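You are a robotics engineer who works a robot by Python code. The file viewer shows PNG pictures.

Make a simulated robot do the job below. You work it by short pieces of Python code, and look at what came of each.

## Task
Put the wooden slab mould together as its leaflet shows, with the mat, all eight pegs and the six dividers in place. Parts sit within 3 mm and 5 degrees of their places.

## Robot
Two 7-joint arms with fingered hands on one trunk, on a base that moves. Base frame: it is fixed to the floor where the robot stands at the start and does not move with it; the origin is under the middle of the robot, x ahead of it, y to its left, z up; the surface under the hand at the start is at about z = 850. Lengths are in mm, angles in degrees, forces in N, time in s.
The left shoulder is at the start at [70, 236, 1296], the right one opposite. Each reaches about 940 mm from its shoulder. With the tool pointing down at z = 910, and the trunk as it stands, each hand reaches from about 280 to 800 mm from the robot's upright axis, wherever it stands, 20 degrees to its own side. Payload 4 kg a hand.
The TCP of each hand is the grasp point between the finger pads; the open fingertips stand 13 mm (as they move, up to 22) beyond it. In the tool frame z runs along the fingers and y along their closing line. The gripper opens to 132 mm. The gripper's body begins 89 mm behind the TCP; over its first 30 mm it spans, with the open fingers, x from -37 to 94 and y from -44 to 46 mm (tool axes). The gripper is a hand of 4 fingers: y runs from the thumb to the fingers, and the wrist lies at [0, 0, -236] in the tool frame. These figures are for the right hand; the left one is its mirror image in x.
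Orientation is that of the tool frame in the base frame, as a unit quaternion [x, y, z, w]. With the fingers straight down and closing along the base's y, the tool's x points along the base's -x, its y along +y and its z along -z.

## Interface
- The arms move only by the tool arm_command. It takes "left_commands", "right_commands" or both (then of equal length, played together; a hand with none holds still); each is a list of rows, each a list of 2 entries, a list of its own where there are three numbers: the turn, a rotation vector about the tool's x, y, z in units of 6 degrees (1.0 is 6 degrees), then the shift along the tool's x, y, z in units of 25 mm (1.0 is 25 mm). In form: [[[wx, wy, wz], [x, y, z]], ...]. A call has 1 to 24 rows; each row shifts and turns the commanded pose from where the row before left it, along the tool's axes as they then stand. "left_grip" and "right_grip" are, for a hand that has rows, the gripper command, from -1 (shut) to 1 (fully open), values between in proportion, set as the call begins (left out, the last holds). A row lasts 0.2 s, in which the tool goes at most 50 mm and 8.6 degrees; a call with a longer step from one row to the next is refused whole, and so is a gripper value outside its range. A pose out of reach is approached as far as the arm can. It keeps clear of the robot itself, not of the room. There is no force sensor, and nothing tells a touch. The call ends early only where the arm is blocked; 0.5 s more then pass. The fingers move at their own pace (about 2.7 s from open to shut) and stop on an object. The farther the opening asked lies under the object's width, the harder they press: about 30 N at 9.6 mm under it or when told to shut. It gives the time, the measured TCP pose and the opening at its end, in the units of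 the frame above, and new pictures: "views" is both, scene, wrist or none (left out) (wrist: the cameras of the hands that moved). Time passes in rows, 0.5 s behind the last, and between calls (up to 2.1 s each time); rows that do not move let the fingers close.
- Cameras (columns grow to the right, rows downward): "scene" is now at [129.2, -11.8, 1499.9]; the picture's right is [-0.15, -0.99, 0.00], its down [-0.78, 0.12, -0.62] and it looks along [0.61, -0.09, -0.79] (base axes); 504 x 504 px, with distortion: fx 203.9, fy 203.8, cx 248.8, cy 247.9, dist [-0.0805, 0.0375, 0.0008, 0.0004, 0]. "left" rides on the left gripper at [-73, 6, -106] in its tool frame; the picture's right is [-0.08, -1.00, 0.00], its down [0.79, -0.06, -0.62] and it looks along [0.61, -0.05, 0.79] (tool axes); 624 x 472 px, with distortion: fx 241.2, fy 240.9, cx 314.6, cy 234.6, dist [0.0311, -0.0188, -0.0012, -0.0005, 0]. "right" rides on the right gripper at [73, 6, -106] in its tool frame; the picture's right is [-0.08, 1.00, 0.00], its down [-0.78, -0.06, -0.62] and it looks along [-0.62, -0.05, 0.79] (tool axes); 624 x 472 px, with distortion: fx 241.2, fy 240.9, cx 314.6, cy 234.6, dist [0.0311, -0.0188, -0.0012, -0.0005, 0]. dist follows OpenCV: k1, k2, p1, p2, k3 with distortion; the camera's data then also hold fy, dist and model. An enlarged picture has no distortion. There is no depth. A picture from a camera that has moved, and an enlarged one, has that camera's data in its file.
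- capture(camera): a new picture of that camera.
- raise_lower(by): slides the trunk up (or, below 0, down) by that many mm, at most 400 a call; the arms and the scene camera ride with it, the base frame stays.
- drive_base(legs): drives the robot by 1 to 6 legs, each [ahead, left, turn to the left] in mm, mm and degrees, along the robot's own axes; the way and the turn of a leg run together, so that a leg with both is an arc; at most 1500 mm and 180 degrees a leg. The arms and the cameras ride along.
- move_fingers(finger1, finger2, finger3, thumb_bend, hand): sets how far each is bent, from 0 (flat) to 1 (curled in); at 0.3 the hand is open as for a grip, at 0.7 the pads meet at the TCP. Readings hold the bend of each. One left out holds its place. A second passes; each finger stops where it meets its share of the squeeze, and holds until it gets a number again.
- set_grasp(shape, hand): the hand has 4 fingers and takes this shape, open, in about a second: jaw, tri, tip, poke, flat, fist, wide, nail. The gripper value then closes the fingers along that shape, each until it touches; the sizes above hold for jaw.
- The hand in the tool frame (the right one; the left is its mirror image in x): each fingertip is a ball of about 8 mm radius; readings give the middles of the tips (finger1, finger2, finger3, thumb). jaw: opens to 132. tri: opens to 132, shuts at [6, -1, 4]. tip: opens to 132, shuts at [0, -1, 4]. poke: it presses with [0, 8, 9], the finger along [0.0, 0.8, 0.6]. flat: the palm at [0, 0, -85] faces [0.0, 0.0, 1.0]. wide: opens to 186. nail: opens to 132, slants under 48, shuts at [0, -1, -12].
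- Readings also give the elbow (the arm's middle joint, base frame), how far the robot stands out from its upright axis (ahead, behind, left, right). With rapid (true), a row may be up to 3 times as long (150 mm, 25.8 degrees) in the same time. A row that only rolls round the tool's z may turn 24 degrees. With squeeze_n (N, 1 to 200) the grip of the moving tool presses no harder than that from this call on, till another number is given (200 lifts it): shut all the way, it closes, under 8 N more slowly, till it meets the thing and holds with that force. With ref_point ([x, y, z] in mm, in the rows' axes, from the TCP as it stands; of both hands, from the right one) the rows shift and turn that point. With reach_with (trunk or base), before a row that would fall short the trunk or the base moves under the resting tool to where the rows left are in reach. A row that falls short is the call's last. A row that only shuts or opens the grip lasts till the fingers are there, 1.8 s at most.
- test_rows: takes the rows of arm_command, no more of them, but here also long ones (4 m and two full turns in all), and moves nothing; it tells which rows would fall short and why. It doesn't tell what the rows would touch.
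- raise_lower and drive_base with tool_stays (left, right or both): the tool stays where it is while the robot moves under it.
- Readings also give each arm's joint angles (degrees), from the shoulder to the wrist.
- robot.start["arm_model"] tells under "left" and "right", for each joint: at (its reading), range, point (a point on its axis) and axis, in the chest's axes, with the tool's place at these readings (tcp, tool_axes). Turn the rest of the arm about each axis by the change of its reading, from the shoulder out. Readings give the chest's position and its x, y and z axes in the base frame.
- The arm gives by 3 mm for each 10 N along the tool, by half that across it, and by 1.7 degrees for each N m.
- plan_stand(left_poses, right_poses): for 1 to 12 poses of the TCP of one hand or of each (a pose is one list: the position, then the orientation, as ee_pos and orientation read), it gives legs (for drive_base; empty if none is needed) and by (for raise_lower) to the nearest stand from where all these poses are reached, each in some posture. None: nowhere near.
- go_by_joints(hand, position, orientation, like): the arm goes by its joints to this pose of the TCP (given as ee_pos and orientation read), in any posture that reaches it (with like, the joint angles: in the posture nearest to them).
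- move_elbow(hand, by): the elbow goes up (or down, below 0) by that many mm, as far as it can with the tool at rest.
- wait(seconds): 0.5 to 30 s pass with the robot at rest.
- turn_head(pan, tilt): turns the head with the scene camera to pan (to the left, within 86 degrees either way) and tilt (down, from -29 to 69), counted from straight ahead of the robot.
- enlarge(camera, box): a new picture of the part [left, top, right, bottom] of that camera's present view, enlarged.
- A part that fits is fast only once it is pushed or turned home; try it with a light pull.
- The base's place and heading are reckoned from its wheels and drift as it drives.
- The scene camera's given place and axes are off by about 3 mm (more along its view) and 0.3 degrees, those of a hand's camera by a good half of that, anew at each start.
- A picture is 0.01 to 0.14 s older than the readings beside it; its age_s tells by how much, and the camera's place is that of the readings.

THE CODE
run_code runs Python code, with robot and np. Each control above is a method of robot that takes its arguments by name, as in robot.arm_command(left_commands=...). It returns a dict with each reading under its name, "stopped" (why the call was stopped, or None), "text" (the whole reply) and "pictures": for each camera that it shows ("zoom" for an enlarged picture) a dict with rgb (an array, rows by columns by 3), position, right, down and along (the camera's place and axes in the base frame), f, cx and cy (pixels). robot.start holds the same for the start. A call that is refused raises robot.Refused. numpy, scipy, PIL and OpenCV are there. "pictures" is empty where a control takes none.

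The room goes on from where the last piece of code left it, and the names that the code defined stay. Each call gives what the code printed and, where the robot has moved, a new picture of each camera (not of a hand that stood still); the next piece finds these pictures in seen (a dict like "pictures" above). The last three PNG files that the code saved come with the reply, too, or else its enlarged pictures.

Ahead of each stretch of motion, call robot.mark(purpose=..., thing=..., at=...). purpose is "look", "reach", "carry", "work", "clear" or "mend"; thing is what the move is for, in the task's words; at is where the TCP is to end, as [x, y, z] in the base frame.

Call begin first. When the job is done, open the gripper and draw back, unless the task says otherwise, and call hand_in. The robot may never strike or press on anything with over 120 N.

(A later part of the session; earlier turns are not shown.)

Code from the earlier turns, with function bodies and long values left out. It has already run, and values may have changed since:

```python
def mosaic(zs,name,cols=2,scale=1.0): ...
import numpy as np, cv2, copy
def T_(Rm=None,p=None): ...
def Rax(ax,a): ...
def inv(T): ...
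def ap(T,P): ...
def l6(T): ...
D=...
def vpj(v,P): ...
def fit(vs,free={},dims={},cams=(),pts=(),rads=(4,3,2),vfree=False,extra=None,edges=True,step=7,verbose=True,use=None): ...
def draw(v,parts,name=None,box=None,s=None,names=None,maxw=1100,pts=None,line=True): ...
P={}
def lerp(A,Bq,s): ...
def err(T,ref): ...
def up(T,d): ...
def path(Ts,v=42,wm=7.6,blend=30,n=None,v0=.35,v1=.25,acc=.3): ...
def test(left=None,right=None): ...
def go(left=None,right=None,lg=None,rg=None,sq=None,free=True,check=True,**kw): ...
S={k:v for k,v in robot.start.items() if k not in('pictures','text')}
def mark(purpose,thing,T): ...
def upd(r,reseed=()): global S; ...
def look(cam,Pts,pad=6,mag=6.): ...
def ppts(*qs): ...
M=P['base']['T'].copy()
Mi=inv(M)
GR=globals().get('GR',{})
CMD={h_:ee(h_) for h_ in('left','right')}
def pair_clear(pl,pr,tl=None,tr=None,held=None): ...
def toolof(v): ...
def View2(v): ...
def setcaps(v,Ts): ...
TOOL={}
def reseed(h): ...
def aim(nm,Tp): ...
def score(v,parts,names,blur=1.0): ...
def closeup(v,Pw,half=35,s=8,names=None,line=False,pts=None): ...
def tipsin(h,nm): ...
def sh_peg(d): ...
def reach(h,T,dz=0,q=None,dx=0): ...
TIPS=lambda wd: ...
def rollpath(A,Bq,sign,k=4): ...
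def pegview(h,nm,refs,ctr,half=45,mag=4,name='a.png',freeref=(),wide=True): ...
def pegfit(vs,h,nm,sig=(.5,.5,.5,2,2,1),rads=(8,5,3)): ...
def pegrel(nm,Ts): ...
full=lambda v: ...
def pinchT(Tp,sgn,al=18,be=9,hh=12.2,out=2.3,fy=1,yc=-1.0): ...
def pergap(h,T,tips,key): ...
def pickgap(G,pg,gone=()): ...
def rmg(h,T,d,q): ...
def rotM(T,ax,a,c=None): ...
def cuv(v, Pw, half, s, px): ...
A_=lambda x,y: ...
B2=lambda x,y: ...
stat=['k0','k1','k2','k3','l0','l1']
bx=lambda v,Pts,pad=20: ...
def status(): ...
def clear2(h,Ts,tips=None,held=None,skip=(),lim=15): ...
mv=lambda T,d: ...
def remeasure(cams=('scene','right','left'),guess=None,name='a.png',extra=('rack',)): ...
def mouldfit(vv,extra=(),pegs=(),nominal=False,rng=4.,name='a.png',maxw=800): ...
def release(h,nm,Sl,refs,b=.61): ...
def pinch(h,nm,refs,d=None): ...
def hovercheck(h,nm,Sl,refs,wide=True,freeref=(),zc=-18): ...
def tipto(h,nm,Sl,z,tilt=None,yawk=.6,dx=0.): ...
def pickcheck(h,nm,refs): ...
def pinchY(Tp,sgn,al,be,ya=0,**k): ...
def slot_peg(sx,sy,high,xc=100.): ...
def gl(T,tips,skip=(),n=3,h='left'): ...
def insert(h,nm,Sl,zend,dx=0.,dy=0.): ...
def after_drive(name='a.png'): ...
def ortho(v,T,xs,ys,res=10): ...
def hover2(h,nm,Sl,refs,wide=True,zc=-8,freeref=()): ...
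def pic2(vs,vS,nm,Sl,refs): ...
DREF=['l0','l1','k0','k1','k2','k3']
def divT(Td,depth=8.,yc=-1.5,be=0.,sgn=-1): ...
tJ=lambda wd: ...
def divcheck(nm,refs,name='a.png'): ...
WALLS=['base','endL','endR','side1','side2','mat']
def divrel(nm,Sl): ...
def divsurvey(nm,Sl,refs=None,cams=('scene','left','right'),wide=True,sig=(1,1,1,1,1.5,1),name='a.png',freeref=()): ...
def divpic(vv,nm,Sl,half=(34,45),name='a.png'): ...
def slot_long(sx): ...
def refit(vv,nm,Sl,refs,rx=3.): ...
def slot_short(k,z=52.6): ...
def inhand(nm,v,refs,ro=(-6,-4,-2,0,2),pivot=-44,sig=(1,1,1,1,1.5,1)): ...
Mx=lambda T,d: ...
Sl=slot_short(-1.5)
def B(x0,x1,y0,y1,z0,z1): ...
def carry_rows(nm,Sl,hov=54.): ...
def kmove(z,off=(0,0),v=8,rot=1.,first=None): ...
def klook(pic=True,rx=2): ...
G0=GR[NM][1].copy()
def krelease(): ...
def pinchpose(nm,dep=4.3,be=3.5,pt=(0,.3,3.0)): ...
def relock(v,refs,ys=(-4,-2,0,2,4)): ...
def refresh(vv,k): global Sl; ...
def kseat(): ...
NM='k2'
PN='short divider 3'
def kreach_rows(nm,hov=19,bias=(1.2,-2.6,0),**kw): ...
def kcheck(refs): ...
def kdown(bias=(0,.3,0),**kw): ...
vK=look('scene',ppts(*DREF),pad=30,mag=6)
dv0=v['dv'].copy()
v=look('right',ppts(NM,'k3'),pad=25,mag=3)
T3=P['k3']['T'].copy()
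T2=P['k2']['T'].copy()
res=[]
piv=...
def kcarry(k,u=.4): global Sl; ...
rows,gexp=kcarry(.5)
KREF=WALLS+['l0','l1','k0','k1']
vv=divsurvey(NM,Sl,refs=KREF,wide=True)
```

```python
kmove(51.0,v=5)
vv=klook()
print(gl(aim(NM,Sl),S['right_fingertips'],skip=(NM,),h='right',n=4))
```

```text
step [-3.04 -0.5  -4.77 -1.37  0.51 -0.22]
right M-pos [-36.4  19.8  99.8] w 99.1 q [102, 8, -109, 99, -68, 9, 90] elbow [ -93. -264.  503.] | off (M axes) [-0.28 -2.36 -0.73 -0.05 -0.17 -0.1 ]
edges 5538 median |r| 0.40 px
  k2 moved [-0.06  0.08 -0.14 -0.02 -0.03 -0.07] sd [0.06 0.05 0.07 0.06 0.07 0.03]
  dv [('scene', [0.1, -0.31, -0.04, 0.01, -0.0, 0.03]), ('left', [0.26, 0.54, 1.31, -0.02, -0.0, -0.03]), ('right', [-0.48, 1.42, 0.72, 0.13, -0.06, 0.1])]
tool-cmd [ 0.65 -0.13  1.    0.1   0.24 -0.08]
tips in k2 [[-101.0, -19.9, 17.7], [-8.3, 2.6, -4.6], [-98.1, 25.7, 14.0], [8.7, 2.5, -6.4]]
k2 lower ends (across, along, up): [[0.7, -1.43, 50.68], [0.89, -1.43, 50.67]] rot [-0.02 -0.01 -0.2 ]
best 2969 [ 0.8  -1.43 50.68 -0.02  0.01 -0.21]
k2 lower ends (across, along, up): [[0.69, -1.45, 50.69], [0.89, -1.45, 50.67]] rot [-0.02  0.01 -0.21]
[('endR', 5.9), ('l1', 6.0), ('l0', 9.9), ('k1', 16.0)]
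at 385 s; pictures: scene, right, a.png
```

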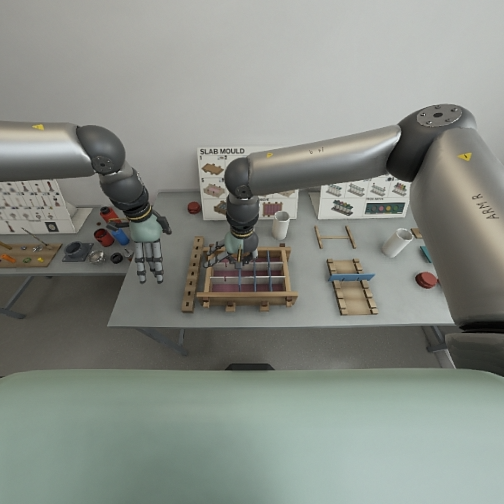

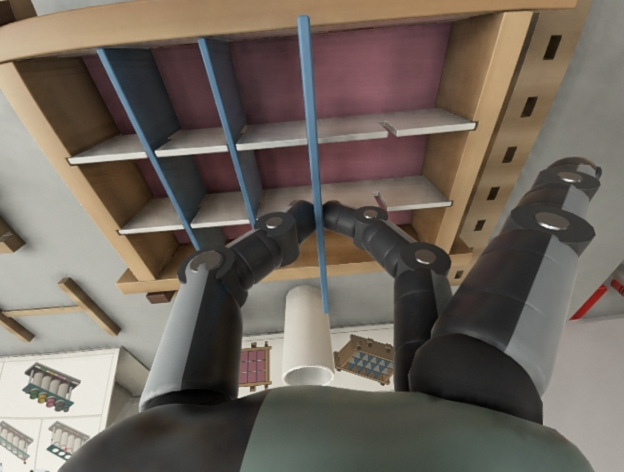

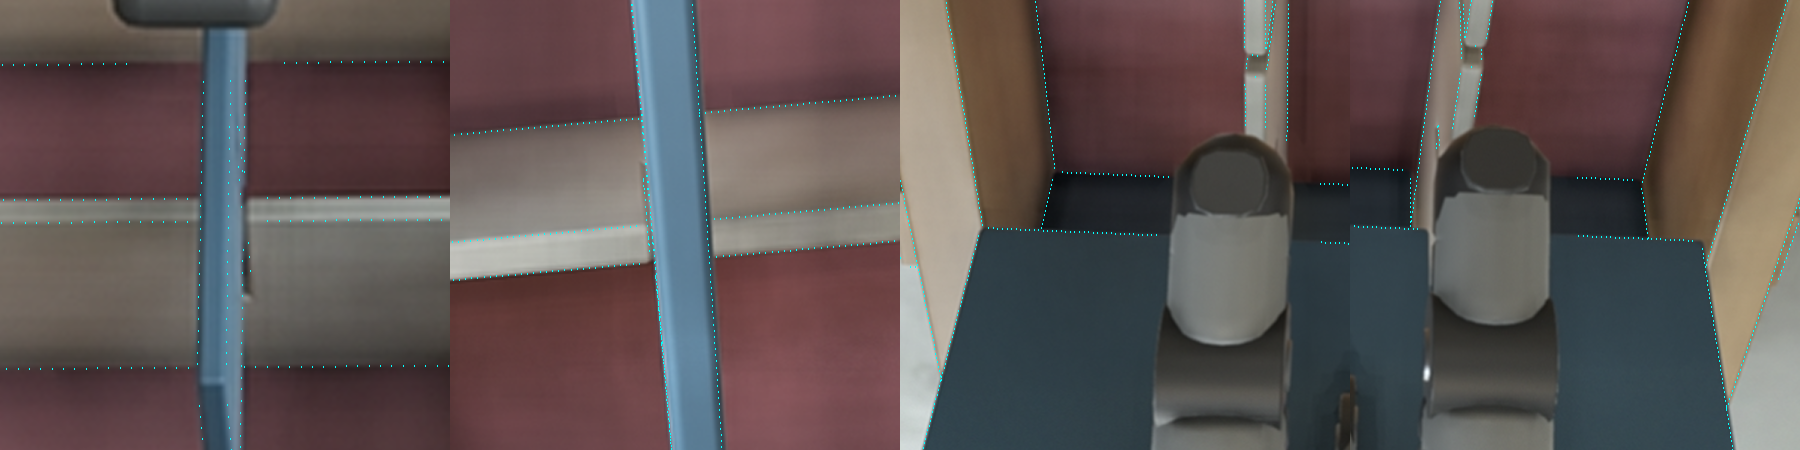

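```python
kmove(50.4,off=(.15,-.15),v=3,rot=.5)
vv=klook()
```

```text
step [ 1.29  0.66 -0.28 -0.   -0.01  0.11]
right M-pos [-35.3  20.9  99.6] w 99.1 q [102, 8, -109, 99, -68, 9, 90] elbow [ -93. -264.  503.] | off (M axes) [-0.28  0.45  0.08  0.22  0.15 -0.23]
edges 5590 median |r| 0.39 px
  k2 moved [-0.06  0.04  0.02  0.02 -0.01 -0.02] sd [0.05 0.05 0.07 0.06 0.07 0.03]
  dv [('scene', [0.08, -0.26, -0.09, 0.01, -0.0, 0.05]), ('left', [0.31, 0.42, 1.31, -0.05, -0.0, -0.03]), ('right', [-0.75, 2.33, 0.39, 0.12, -0.1, 0.04])]
tool-cmd [ 0.99 -1.37  1.53 -0.07  0.06  0.02]
tips in k2 [[-101.0, -19.9, 17.6], [-8.3, 2.6, -4.6], [-98.1, 25.7, 14.0], [8.7, 2.5, -6.4]]
k2 lower ends (across, along, up): [[0.79, 0.01, 50.96], [1.02, 0.01, 51.06]] rot [ 0.11  0.06 -0.24]
best 2894 [ 0.97 -0.1  51.02  0.11  0.07 -0.24]
k2 lower ends (across, along, up): [[0.79, -0.01, 50.97], [1.02, -0.01, 51.07]] rot [ 0.11  0.07 -0.24]
at 386 s; pictures: scene, a.png
```

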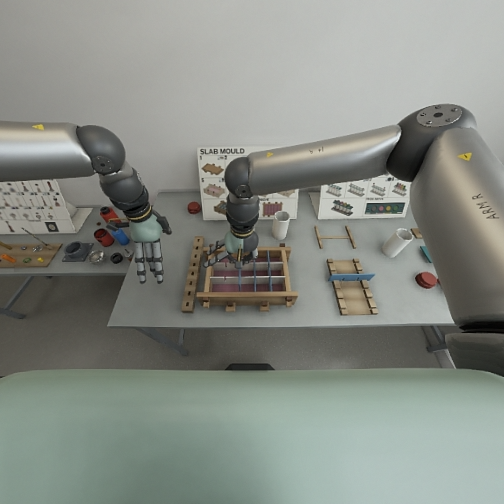

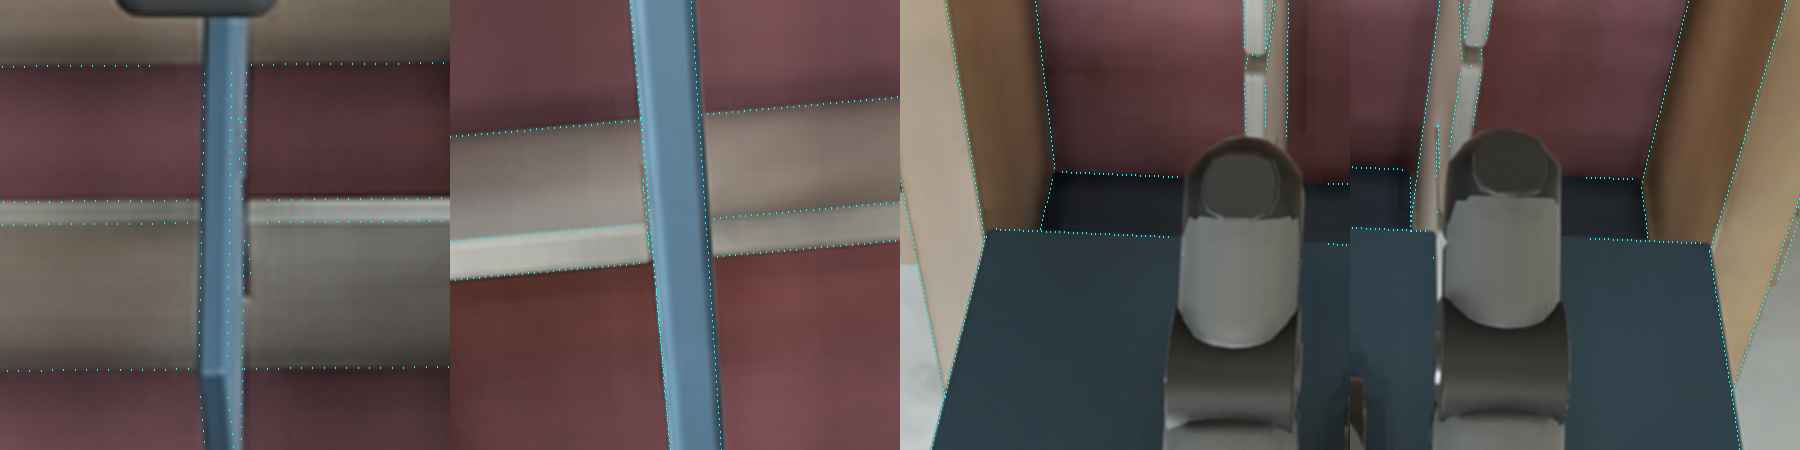

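```python
kmove(27.8,v=8)
vv=klook()
refresh(vv,.5)
```

```text
step [  0.1    0.96 -23.22  -0.08   0.11   0.24]
right M-pos [-34.4  21.5  76.7] w 99.1 q [99, 7, -110, 97, -67, 7, 89] elbow [ -88. -263.  486.] | off (M axes) [ 0.82 -0.39  0.32 -0.16 -0.03  0.23]
edges 5597 median |r| 0.43 px
  k2 moved [-0.01  0.07 -0.1  -0.16 -0.01 -0.01] sd [0.05 0.05 0.07 0.07 0.07 0.03]
  dv [('scene', [0.03, -0.24, -0.13, 0.01, 0.0, 0.01]), ('left', [0.4, 0.41, 1.26, -0.02, -0.02, -0.04]), ('right', [-1.31, 1.24, -0.08, 0.13, 0.04, 0.07])]
tool-cmd [ 1.03 -1.38  1.38  0.09  0.1   0.05]
tips in k2 [[-101.1, -20.0, 17.7], [-8.4, 2.5, -4.5], [-98.1, 25.7, 14.1], [8.7, 2.5, -6.3]]
k2 lower ends (across, along, up): [[0.55, 0.76, 27.93], [0.31, 0.76, 27.8]] rot [-0.15 -0.    0.25]
best 2837 [ 0.41  0.84 27.86 -0.13 -0.02  0.26]
k2 lower ends (across, along, up): [[0.55, 0.74, 27.92], [0.31, 0.74, 27.8]] rot [-0.13 -0.02  0.26]
l0 [-27.03  -0.7   53.08  -0.01  -0.3   -0.12]
l1 [26.95 -0.19 52.68 -0.08 -0.18 -0.16]
k0 [ -0.45 -74.74  52.69   0.48   0.41 -89.4 ]
k1 [ -0.56 -25.06  52.82   0.01  -0.16 -89.74]
k2 lower ends (across, along, up): [[0.62, 0.78, 27.96], [0.35, 0.78, 27.83]] rot [-0.14 -0.01  0.29]
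at 387 s; pictures: scene, right, a.png
```

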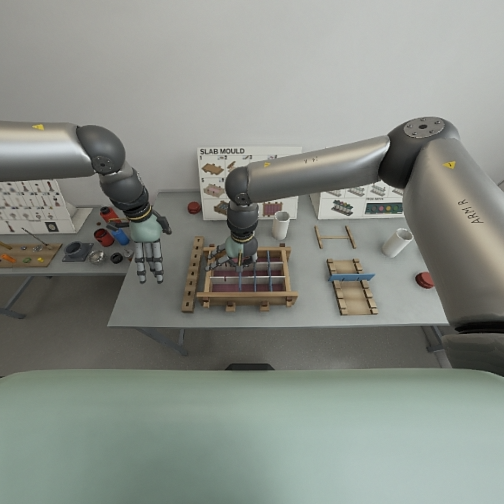

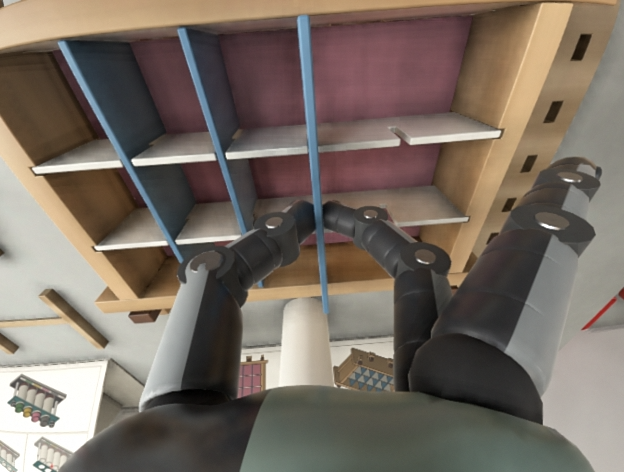

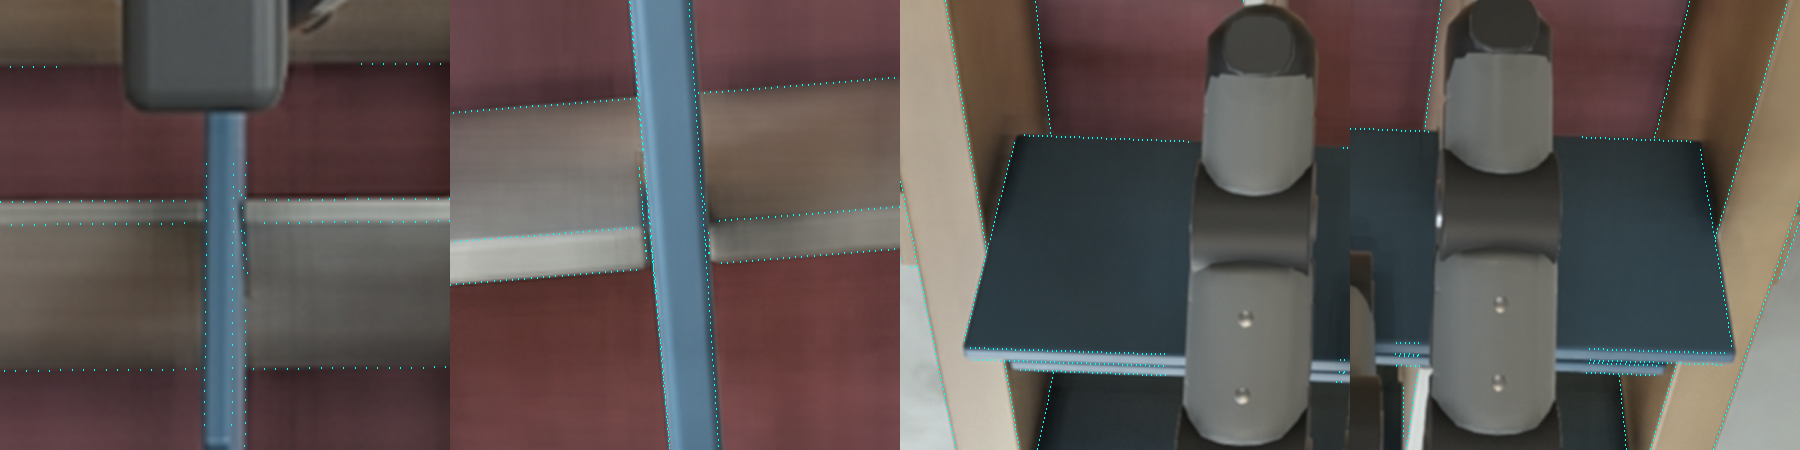

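```python
def kseat(first=None,off=(0,0)):
    g0=GR[NM][1].copy()
    kmove(21.5,v=4,first=first,off=off,rot=.6)
    vv=klook(pic=False)
    d=l6(inv(Sl)@P[NM]['T']); slip=l6(inv(g0)@GR[NM][1]); print('slip',slip.round(2))
    if d[2]<23 and abs(slip[2])<1.2 and abs(d[3])<.8:
        g=gl(aim(NM,Sl),S['right_fingertips'],skip=(NM,),h='right',n=4); print(g)
        if g[0][1]>4: kmove(0.3,v=8); vv=klook()
    return vv
vv=kseat(first=1.,off=(0,.15))
```

```text
step [-0.7   0.47 -6.39  0.01 -0.08 -0.17]
right M-pos [-35.9  21.9  70.1] w 99.1 q [98, 7, -111, 97, -66, 7, 89] elbow [ -88. -260.  481.] | off (M axes) [-0.8  -0.04 -0.21 -0.01  0.08  0.17]
edges 5542 median |r| 0.41 px
  k2 moved [ 0.18  0.07  0.18  0.12 -0.04 -0.09] sd [0.04 0.06 0.07 0.07 0.06 0.03]
  dv [('scene', [0.04, -0.29, 0.29, 0.02, -0.01, 0.03]), ('left', [0.35, 0.41, 1.27, -0.03, -0.01, -0.03]), ('right', [-0.59, 1.25, 1.06, 0.01, 0.03, 0.07])]
tool-cmd [ 1.67 -0.88  0.64  0.1   0.07  0.06]
tips in k2 [[-101.3, -20.2, 17.5], [-8.6, 2.4, -4.8], [-98.4, 25.4, 13.9], [8.4, 2.4, -6.5]]
k2 lower ends (across, along, up): [[-0.06, 0.11, 20.76], [-0.26, 0.11, 20.74]] rot [-0.02 -0.02  0.21]
best 3534 [-0.18  0.13 20.76 -0.01 -0.01  0.22]
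k2 lower ends (across, along, up): [[-0.07, 0.12, 20.76], [-0.27, 0.12, 20.75]] rot [-0.01 -0.01  0.22]
slip [ 0.25  0.07  0.19  0.13 -0.02 -0.09]
[('endR', 5.7), ('l1', 5.9), ('l0', 9.7), ('k1', 16.2)]
step [ -0.13  -0.19 -20.46   0.01  -0.01  -0.22]
right M-pos [-36.3  22.   49.1] w 99.1 q [96, 7, -112, 96, -65, 5, 88] elbow [ -86. -259.  467.] | off (M axes) [-0.27  0.21 -0.54  0.09  0.15 -0.25]
edges 5275 median |r| 0.43 px
  k2 moved [-0.21 -0.02 -0.21  0.21  0.03  0.15] sd [0.04 0.05 0.08 0.07 0.07 0.03]
  dv [('scene', [0.02, -0.32, -0.17, 0.01, 0.0, 0.04]), ('left', [0.38, 0.37, 1.26, -0.04, -0.03, -0.04]), ('right', [-1.7, 0.67, 1.26, 0.11, -0.02, 0.06])]
tool-cmd [ 1.45 -1.09  1.28 -0.04  0.09 -0.03]
tips in k2 [[-101.1, -19.8, 17.7], [-8.4, 2.5, -4.6], [-98.1, 25.8, 13.9], [8.6, 2.4, -6.4]]
k2 lower ends (across, along, up): [[-0.31, -0.44, 0.18], [-0.13, -0.44, 0.23]] rot [ 0.05 -0.02 -0.19]
best 2922 [-0.23 -0.5   0.21  0.07 -0.03 -0.19]
k2 lower ends (across, along, up): [[-0.3, -0.45, 0.18], [-0.12, -0.45, 0.24]] rot [ 0.07 -0.03 -0.19]
at 390 s; pictures: scene, right, a.png
```

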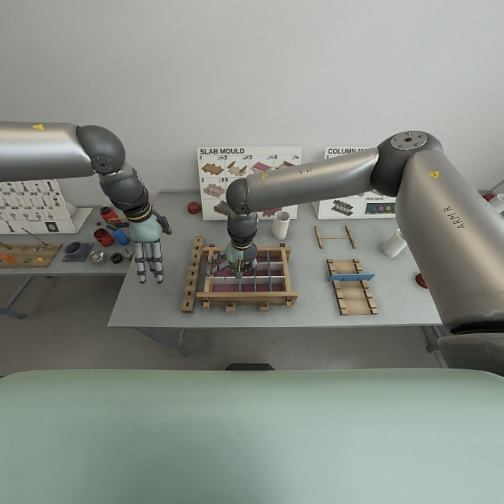

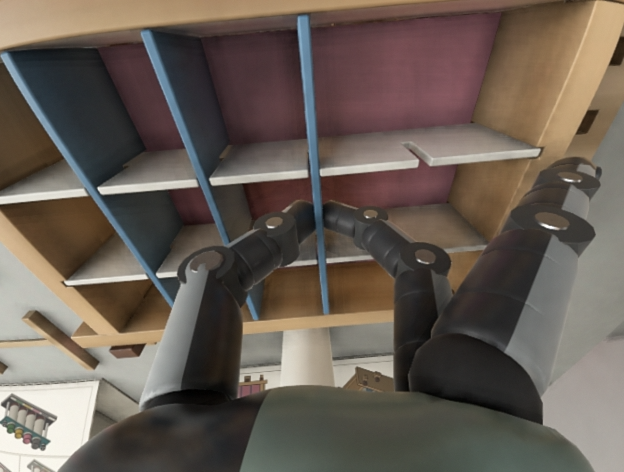

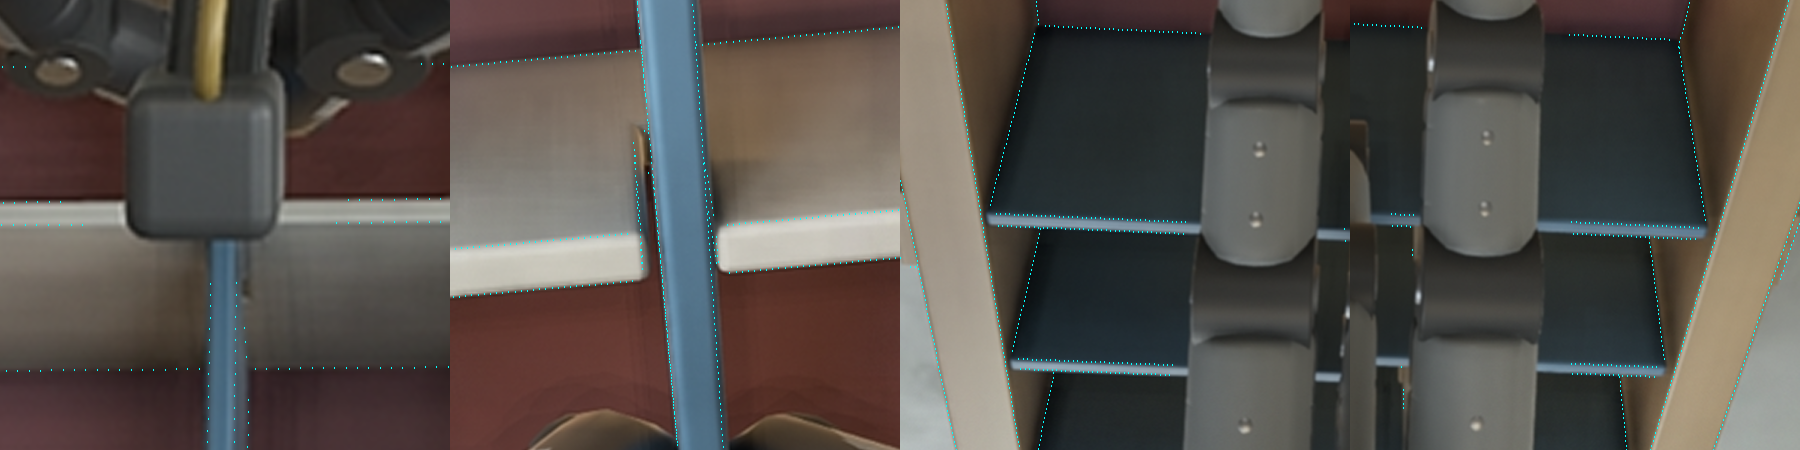

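```python
krelease(); reseed('right')
NM='k3'; PN='short divider 4'
KW=dict(dep=4.8,be=4.5,pt=(0,2.2,3.))
G,rows=kreach_rows(NM,bias=(.3,-1.2,.5),**KW)
clear2('right',rows,lim=30)
mark('reach',PN,G)
go(right=rows)
def kcheck1(ro=(0,)):
    v=look('right',ppts(NM),pad=30,mag=3); View2(v); setcaps(v,{}); res=[]; T0=P[NM]['T'].copy()
    for r in ro:
      for x in (-1.5,0,1.5):
        for y in (-2,0,2):
            P[NM]['T']=piv(T0,r); v['dv'][:]=0; v['dv'][:3]=M[:3,:3]@np.array([x,y+.5,1.])
            fit([(v,P)],[(P[NM],[.3,.05,.05,.05,1.,.2])],rads=(5,3,2),vfree=True,use=[NM],verbose=False,step=8); res.append((score(v,P,[NM]),P[NM]['T'].copy(),v['dv'].copy()))
    res.sort(key=lambda r:-r[0]); P[NM]['T'],v['dv']=res[0][1:]; TOOL['right']=toolof(v)
    print([round(r[0]) for r in res[:5]],'tool-cmd',err(TOOL['right'],CMD['right']).round(2),l6(Mi@P[NM]['T']).round(2)); tipsin('right',NM)
    draw(v,P,'a.png',maxw=300,names=[NM]); return v
v=kcheck1()
```

```text
[0.0, 0.66, 0.03, 0.68] [[22.6, 105.4, -14.4], [0.3, 16.0, 3.7], [-23.1, 102.3, -11.5], [-0.4, -11.5, 2.5]]
right 17 rows: k2 2.8 | k2 10.3 | - | - | - | - | - | - | - | - | - | - | - | - | - | k3 18.9 | k3 10.5
right M-pos [ -42.7 -371.8   41.7] w 107.2 q [108, 57, -129, 106, -67, 6, -45] elbow [-236. -525.  479.] | off (M axes) [-1.12 -0.35 -2.58  0.35 -0.29  0.16]
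[1515, 1511, 1460, 1288, 1119] tool-cmd [ 0.14  1.98  1.64 -0.15  0.02 -0.13] [ -44.29 -370.23   26.71    0.09    0.15    0.02]
tips in k3 [[-102.4, -22.3, 38.2], [-15.1, 0.9, 13.1], [-99.6, 23.4, 35.2], [15.0, 0.2, 12.2]]
a.png box 244 56 scale 0.357
at 395 s; pictures: scene, right, a.png
```

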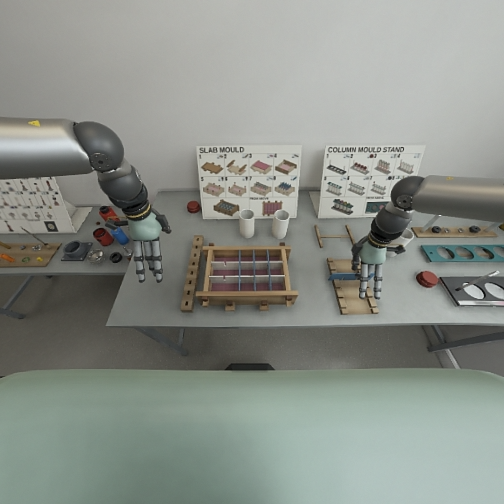

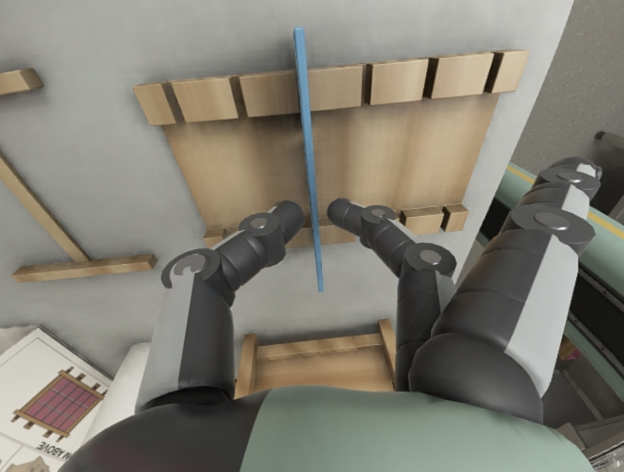

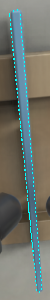

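```python
reseed('right'); Gk=pinchpose(NM,**KW)
rows=path([CMD['right'],up(Gk,10),Gk],v=10,blend=6)
clear2('right',rows,skip=(NM,)); mark('reach',PN,Gk); go(right=rows)
v=kcheck1()
t=ap(inv(P[NM]['T'])@TOOL['right'],S['right_fingertips']); c=(t[1]+t[3])/2
if abs(c[0])<2 and abs(c[1])<3 and -9<c[2]<-4.8:
    upd(robot.move_fingers(finger2=.75,thumb_bend=.72,hand='right')); print(S['right_bend'],S['right_fingertips'])
    v=kcheck1(ro=(-4,-2,0,2)); GR[NM]=('right',inv(TOOL['right'])@P[NM]['T']); DREF.remove(NM); stat.remove(NM)
```

```text
right 5 rows: - | - | - | - | -
right M-pos [ -40.6 -369.3   24.1] w 107.2 q [102, 57, -125, 103, -68, 4, -46] elbow [-227. -520.  461.] | off (M axes) [ 1.27  0.98 -0.66  0.28  0.09  0.12]
[1750, 1660, 1632, 1544, 1338] tool-cmd [-0.5   1.76  1.82  0.01 -0.    0.06] [ -44.3  -370.23   26.71    0.09    1.36    0.  ]
tips in k3 [[-101.1, -20.3, 19.7], [-13.5, 3.1, -4.4], [-98.3, 25.4, 16.9], [16.6, 2.5, -5.1]]
a.png box 247 17 scale 0.322
at 396 s; pictures: scene, right, a.png
```

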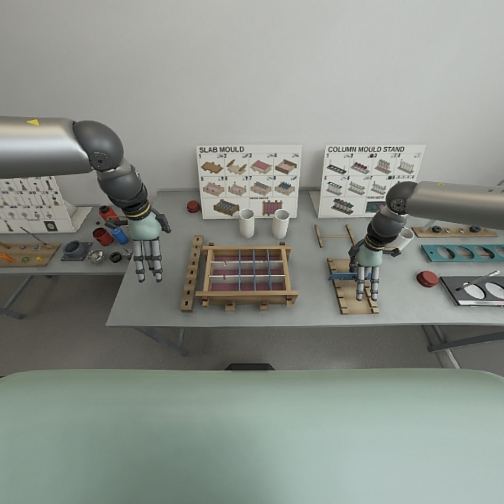

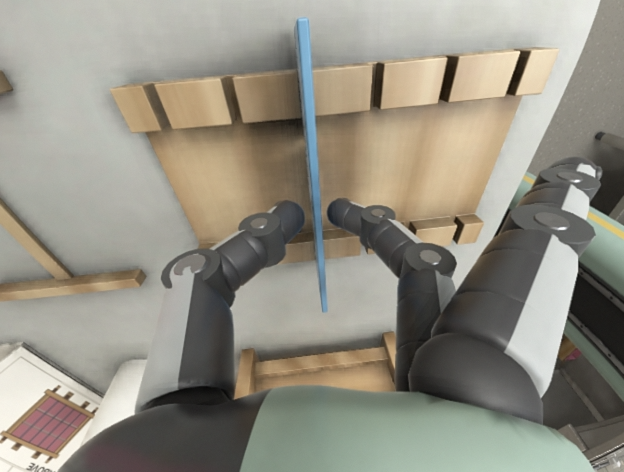

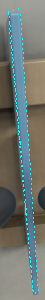

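```python
P[NM]['T']=P[NM]['T']@T_(Rax('y',-1.3))
upd(robot.move_fingers(finger2=.75,thumb_bend=.72,hand='right')); print(S['right_bend'],S['right_fingertips'])
v=kcheck1(ro=(-2,0,2)); GR[NM]=('right',inv(TOOL['right'])@P[NM]['T']); DREF.remove(NM); stat.remove(NM)
rows,gexp=kcarry(1.5); print(len(rows),l6(inv(G0)@GR[NM][1]).round(2)); print(test(right=rows+[aim(NM,Sl)]))
pair_clear([CMD['left']],[aim(NM,Sl)]); print(gl(aim(NM,Sl),S['right_fingertips'],skip=(NM,),h='right',n=4))
```

```text
[0.0, 0.69, 0.03, 0.72] [[22.6, 105.4, -14.4], [0.5, 9.9, 3.7], [-23.1, 102.3, -11.5], [-0.5, -6.2, 1.7]]
[1864, 1713, 1613, 1610, 1608] tool-cmd [-0.54  1.21  3.32 -0.   -0.04 -0.05] [ -44.3  -370.23   26.71    0.09    1.69    0.11]
tips in k3 [[-101.4, -20.5, 20.6], [-6.9, 1.7, -2.4], [-98.4, 25.2, 17.7], [9.2, 2.7, -1.3]]
a.png box 245 26 scale 0.327
right 19 rows: p-divrack -11.2 | p-divrack -9.5 | p-divrack 5.3 | - | - | - | - | - | - | - | - | - | - | - | - | - | p-side1 22.4 | p-side1 13.1 | p-l0 4.6
hand-hand [503, 503, 499, 494, 476, 443, 411, 380, 348, 306, 266, 229, 195, 165, 129, 99, 80, 75, 77]
19 [-0.23 -3.07 -2.13  0.42  3.31 -0.04]
True
hand-hand [77]
[('l1', 14.0), ('k2', 17.6), ('l0', 18.5), ('endR', 20.0)]
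at 397 s; pictures: scene, right, a.png
```

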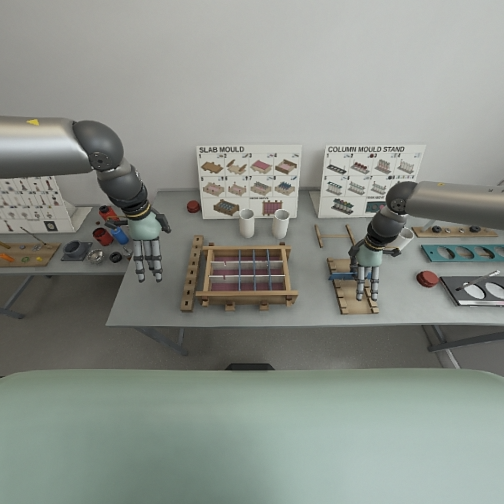

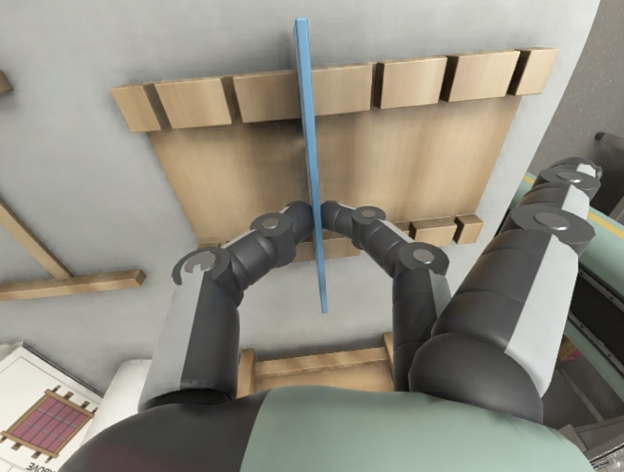

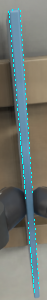

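```python
res=[]; T0=P[NM]['T'].copy()
for z in (-1,0,1,2,3):
  for y in (0,1,2):
    P[NM]['T']=T0.copy(); v['dv'][:]=0; v['dv'][:3]=M[:3,:3]@np.array([-.5,y,z])
    fit([(v,P)],[(P[NM],[.3,.05,.05,.05,1.,.2])],rads=(3,2),vfree=True,use=[NM],verbose=False,step=4); res.append((score(v,P,[NM]),P[NM]['T'].copy(),v['dv'].copy()))
    print(z,y,round(res[-1][0]),err(toolof(v),CMD['right']).round(2),l6(Mi@P[NM]['T'])[4].round(2))
res.sort(key=lambda r:-r[0]); P[NM]['T'],v['dv']=res[0][1:]
ims=[closeup(v,ap(P[NM]['T'],[0,sy*D['kL'],0]),half=40,s=6,line=True,names=[NM]) for sy in (-1,1)]
mosaic(ims,'a.png',cols=2)
```

```text
-1 0 1818 [-0.01 -1.33 -0.09 -0.03  0.06  0.05] 1.76
-1 1 1862 [-0.01 -0.74 -0.05 -0.01  0.06  0.05] 1.76
-1 2 1868 [-0.01  0.    0.01  0.    0.06  0.05] 1.76
0 0 1861 [-0.01 -0.74 -0.05 -0.01  0.06  0.05] 1.76
0 1 1868 [-0.01  0.    0.01  0.    0.06  0.05] 1.75
0 2 1818 [-0.01 -1.35 -0.09 -0.03  0.06  0.05] 1.76
1 0 1865 [-0.01 -0.33 -0.01 -0.01  0.06  0.05] 1.75
1 1 1817 [-0.01 -1.37 -0.1  -0.03  0.06  0.05] 1.76
1 2 1813 [-0.01 -1.47 -0.14 -0.03  0.06  0.05] 1.76
2 0 1820 [-0.01 -1.27 -0.07 -0.03  0.06  0.05] 1.76
2 1 1814 [-0.01 -1.42 -0.13 -0.03  0.06  0.05] 1.76
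2 2 1860 [-0.01 -0.74 -0.08 -0.01  0.06  0.05] 1.76
3 0 1624 [-0.08 -2.98 -2.2  -0.15  0.06  0.05] 1.79
3 1 1816 [-0.01 -1.4  -0.12 -0.03  0.06  0.05] 1.76
3 2 1815 [-0.01 -1.23 -0.09 -0.02  0.06  0.05] 1.76
at 397 s; pictures: a.png
```

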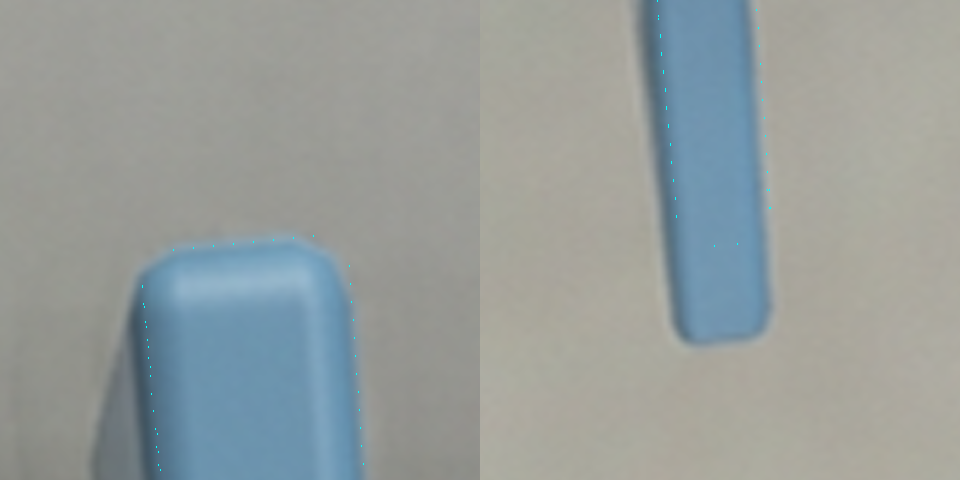

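```python
res=[]
Tf=toolof(v); dvb=v['dv'].copy()
for z in (-2,-3,-4,-5):
  for r in (0,-2,-3,-4):
    P[NM]['T']=T0@T_(Rax('y',r)); v['dv']=dvb.copy(); v['dv'][:3]+=M[:3,:3]@np.array([0,0,z])
    fit([(v,P)],[(P[NM],[.3,.05,.05,.05,1.,.2])],rads=(4,3,2),vfree=True,use=[NM],verbose=False,step=4); res.append((score(v,P,[NM]),P[NM]['T'].copy(),v['dv'].copy()))
    print(z,r,round(res[-1][0]),err(toolof(v),CMD['right']).round(2),l6(Mi@P[NM]['T'])[4].round(2))
res.sort(key=lambda r:-r[0]); P[NM]['T'],v['dv']=res[0][1:]; TOOL['right']=toolof(v); tipsin('right',NM); print(l6(Mi@TOOL['right']).round(1))
ims=[closeup(v,ap(P[NM]['T'],[0,sy*D['kL'],0]),half=60,s=4,line=True,names=[NM]) for sy in (-1,1)]
mosaic(ims,'a.png',cols=2)
```

```text
-2 0 1820 [-0.01 -1.23 -0.08 -0.02  0.06  0.05] 1.76
-2 -2 1638 [-0.2  -1.34 -1.38 -0.07  0.06  0.11] -0.28
-2 -3 1489 [-0.38 -0.93 -3.8  -0.01  0.02  0.11] -0.2
-2 -4 1467 [-0.11 -0.85  0.17 -0.05  0.02  0.11] -1.29
-3 0 1820 [-0.01 -1.23 -0.08 -0.02  0.06  0.05] 1.76
-3 -2 1650 [-0.18 -2.   -1.1  -0.09  0.06  0.11] -0.27
-3 -3 1592 [-0.28 -1.56 -2.28 -0.09  0.02  0.13] -0.29
-3 -4 1460 [-0.09 -1.53  0.36 -0.03  0.02  0.11] -1.33
-4 0 1819 [-0.01 -1.24 -0.08 -0.03  0.06  0.05] 1.76
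-4 -2 1653 [-0.18 -2.6  -1.14 -0.09  0.06  0.11] -0.27
-4 -3 1600 [-0.28 -2.64 -2.48 -0.14  0.02  0.13] -0.27
-4 -4 1432 [-0.1  -2.03  0.05 -0.02  0.03  0.1 ] -1.39
-5 0 1819 [-0.01 -1.24 -0.08 -0.02  0.06  0.05] 1.76
-5 -2 1642 [-0.18 -3.8  -1.05 -0.13  0.06  0.12] -0.26
-5 -3 1614 [-0.26 -3.02 -2.23 -0.14  0.02  0.13] -0.28
-5 -4 1440 [-0.09 -2.81  0.12 -0.05  0.03  0.1 ] -1.36
tips in k3 [[-101.4, -21.7, 20.5], [-6.9, 0.5, -2.5], [-98.4, 24.0, 17.6], [9.2, 1.5, -1.3]]
[ -41.1 -369.3   27.3  125.2 -124.8   -5.6]
at 397 s; pictures: a.png
```

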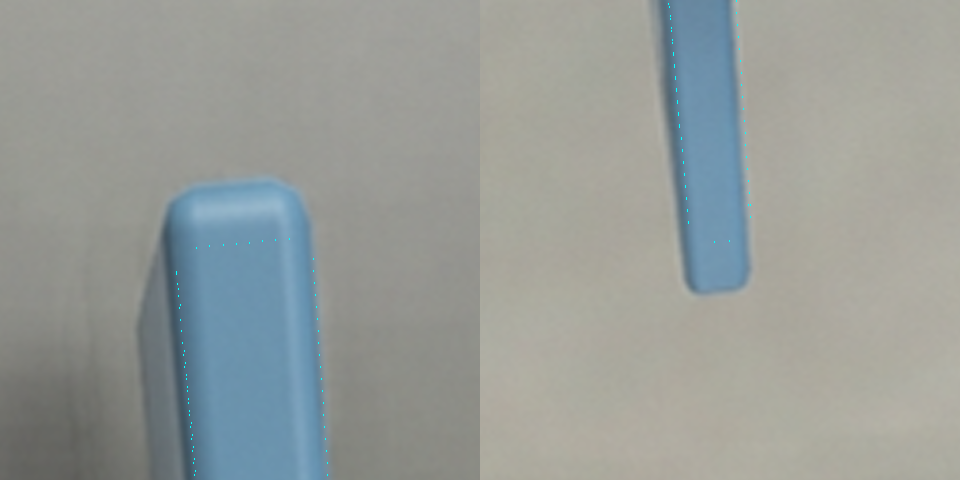

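```python
from scipy.optimize import least_squares
P[NM]['T']=T0@T_(Rax('y',-2.0)); v['dv']=dvb.copy()
ends_=ap(P[NM]['T'],[[0,-D['kL'],-.3],[0,D['kL'],-.3]])
u0=np.array(vpj(v,ends_))[...,:2]; print(u0)
tgt=u0+np.array([[0,0],[.3,16.7]])
def f_(x):
    v['dv']=dvb.copy(); v['dv'][:3]+=M[:3,:3]@x; return np.r_[(np.array(vpj(v,ends_))[...,:2]-tgt).ravel(),x[0]*.3]
s_=least_squares(f_,np.zeros(3),diff_step=1e-3,x_scale=1.); f_(s_.x); print(s_.x.round(2),s_.fun.round(2))
TOOL['right']=toolof(v); tipsin('right',NM); print(l6(Mi@TOOL['right']).round(1))
ims=[closeup(v,ap(P[NM]['T'],[0,sy*D['kL'],0]),half=60,s=4,line=True,names=[NM]) for sy in (-1,1)]
mosaic(ims,'a.png',cols=2)
```

```text
[[287.86  52.55]
 [356.49 918.68]]
[ 0.37 -2.9   3.27] [-0.37  0.03  0.85 -0.07  0.11]
tips in k3 [[-100.8, -20.9, 19.8], [-7.3, 1.4, -6.5], [-98.0, 24.9, 16.9], [8.9, 2.4, -6.0]]
[ -41.4 -368.3   23.   125.2 -124.8   -5.6]
at 397 s; pictures: a.png
```

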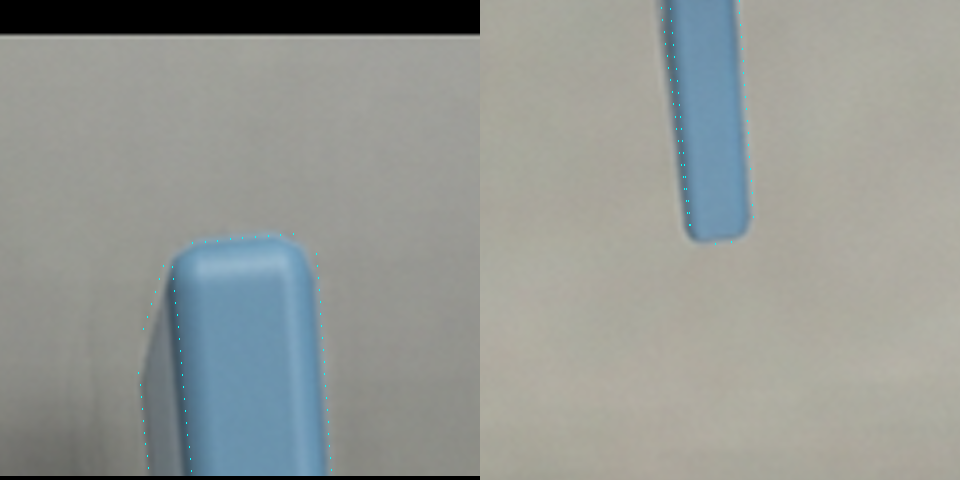

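```python
TOOL['right']=up(TOOL['right'],1.2); GR[NM]=('right',inv(TOOL['right'])@P[NM]['T'])
rows,gexp=kcarry(1.5)
mark('carry',PN,rows[-1])
go(right=rows)
print(S['right_bend'],S['right_fingertips'])
GR[NM]=('right',gexp); KREF=WALLS+['l0','l1','k0','k1','k2']
vv=divsurvey(NM,Sl,refs=KREF,wide=True)
refit(vv,NM,Sl,KREF,rx=3)
refresh(vv,1.5)
mosaic([draw(v,P,maxw=630,names=[NM]+KREF) for v in vv],'a.png',cols=3)
```

```text
right 19 rows: p-divrack -11.2 | p-divrack -9.4 | p-divrack 5.3 | - | - | - | - | - | - | - | - | - | - | - | - | - | p-side1 22.4 | p-side1 13.1 | p-l0 4.6
hand-hand [503, 503, 500, 495, 476, 444, 412, 381, 349, 306, 266, 229, 195, 165, 129, 100, 80, 75, 77]
right M-pos [-35.7  69.7 101.7] w 99.2 q [99, 4, -104, 94, -70, 7, 91] elbow [ -89. -239.  480.] | off (M axes) [-1.5  -1.5  -1.51 -0.08 -0.34  0.07]
[0.0, 0.69, 0.03, 0.72] [[22.6, 105.4, -14.4], [0.1, 11.3, 4.4], [-23.1, 102.3, -11.5], [-0.3, -4.9, 2.0]]
edges 5332 median |r| 0.48 px
  k3 moved [-0.26  0.37 -0.25 -0.13 -0.34 -0.16] sd [0.05 0.05 0.07 0.06 0.06 0.03]
  dv [('scene', [0.05, -0.23, 0.09, 0.01, 0.01, 0.06]), ('left', [0.35, 0.53, 0.77, -0.05, -0.03, 0.02]), ('right', [-2.37, 1.32, 0.44, 0.08, 0.04, 0.09])]
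tool-cmd [ 1.8  -1.14 -0.21  0.02  0.08 -0.02]
tips in k3 [[-98.1, -21.3, 25.3], [-7.6, 1.5, -6.2], [-95.6, 24.4, 22.0], [8.8, 1.9, -6.1]]
k3 lower ends (across, along, up): [[1.95, 1.63, 51.92], [2.05, 1.63, 52.54]] rot [ 0.66 -2.4  -0.13]
-3.0 1662 [-0.04  1.29 52.32  0.53 -3.78 -0.1 ]
-2.0 2898 [-0.02  1.14 52.23  0.56 -2.41 -0.11]
-1.0 2893 [-0.02  1.13 52.2   0.58 -2.41 -0.12]
0.0 2888 [-0.02  1.13 52.2   0.59 -2.41 -0.12]
1.0 2874 [-0.01  1.1  52.19  0.64 -2.4  -0.12]
2.0 2664 [ 0.02  1.09 52.25  0.6  -2.25 -0.15]
3.0 2198 [ 0.06  1.09 52.67  0.62 -1.34 -0.13]
k3 lower ends (across, along, up): [[1.96, 1.61, 52.01], [2.05, 1.61, 52.54]] rot [ 0.56 -2.41 -0.11]
l0 [-27.    -0.53  53.08  -0.02  -0.18  -0.02]
l1 [26.94 -0.31 52.69 -0.12 -0.13 -0.1 ]
k0 [ -0.34 -74.43  52.72   0.01  -0.07 -89.31]
k1 [ -0.55 -25.32  52.85   0.09  -0.04 -89.72]
k2 [ -0.51  24.02  52.76   0.78   0.66 -89.52]
k3 lower ends (across, along, up): [[2.07, 1.72, 51.93], [1.97, 1.72, 52.5]] rot [ 0.61 -2.46  0.09]
at 402 s; pictures: scene, right, a.png
```

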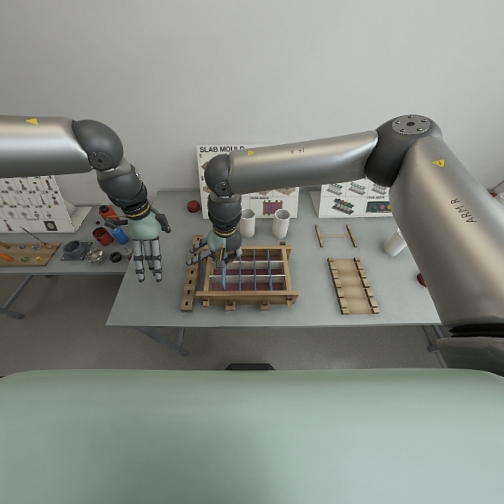

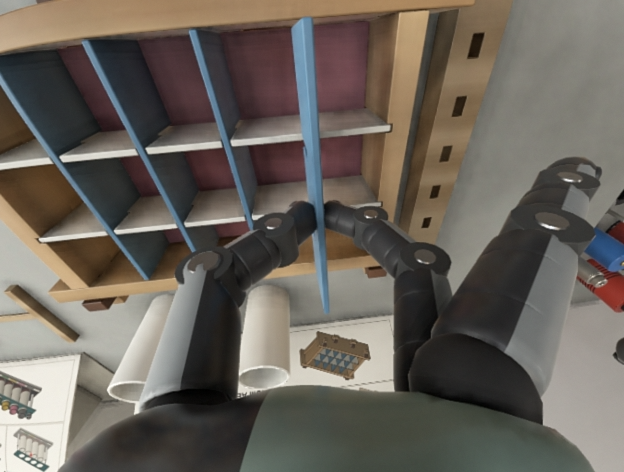

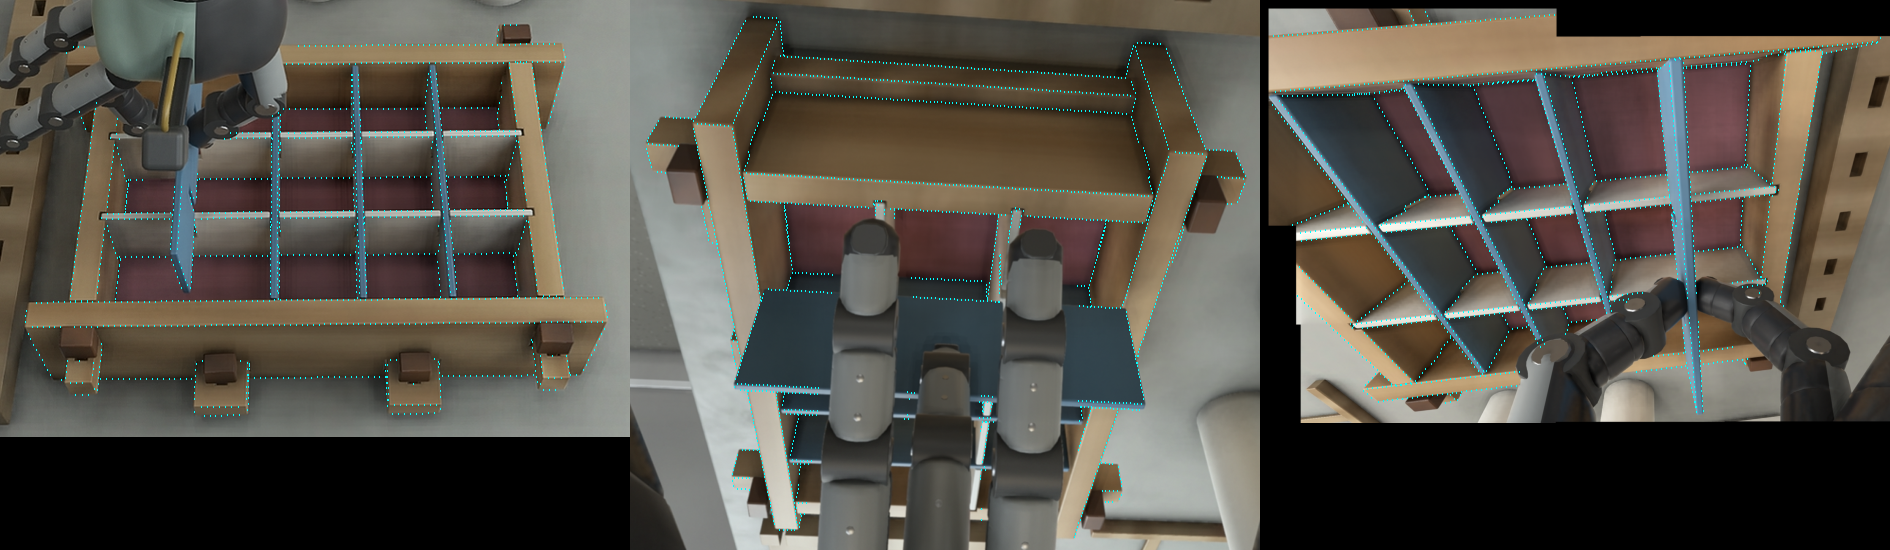

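```python
kmove(50.9,v=2)
vv=klook()
print(gl(aim(NM,Sl),S['right_fingertips'],skip=(NM,),h='right',n=4))
```

```text
step [-1.24  0.08 -1.4   2.46  0.62 -0.09]
right M-pos [-35.7  69.7  99.1] w 99.2 q [98, 6, -104, 96, -68, 7, 90] elbow [ -89. -251.  480.] | off (M axes) [ 1.24 -0.08 -1.2  -0.34  0.17  0.02]
edges 5424 median |r| 0.44 px
  k3 moved [-0.08 -0.   -0.04  0.02 -0.03 -0.03] sd [0.05 0.05 0.07 0.06 0.07 0.03]
  dv [('scene', [0.02, -0.29, 0.24, 0.01, 0.01, 0.03]), ('left', [0.26, 0.54, 0.82, -0.05, -0.02, 0.03]), ('right', [-2.02, 0.7, 0.45, 0.14, 0.01, -0.04])]
tool-cmd [ 1.38 -1.86  1.26  0.14  0.19  0.01]
tips in k3 [[-98.1, -21.3, 25.3], [-7.6, 1.5, -6.3], [-95.6, 24.4, 22.0], [8.8, 1.9, -6.2]]
k3 lower ends (across, along, up): [[1.01, 0.62, 51.41], [1.0, 0.62, 51.23]] rot [-0.2  -0.17  0.01]
best 2907 [ 0.86  0.81 51.32 -0.2  -0.17  0.01]
k3 lower ends (across, along, up): [[1.01, 0.64, 51.42], [1.0, 0.64, 51.23]] rot [-0.2  -0.17  0.01]
[('k2', 11.8), ('l1', 14.3), ('l0', 18.1), ('endR', 20.1)]
at 403 s; pictures: scene, a.png
```

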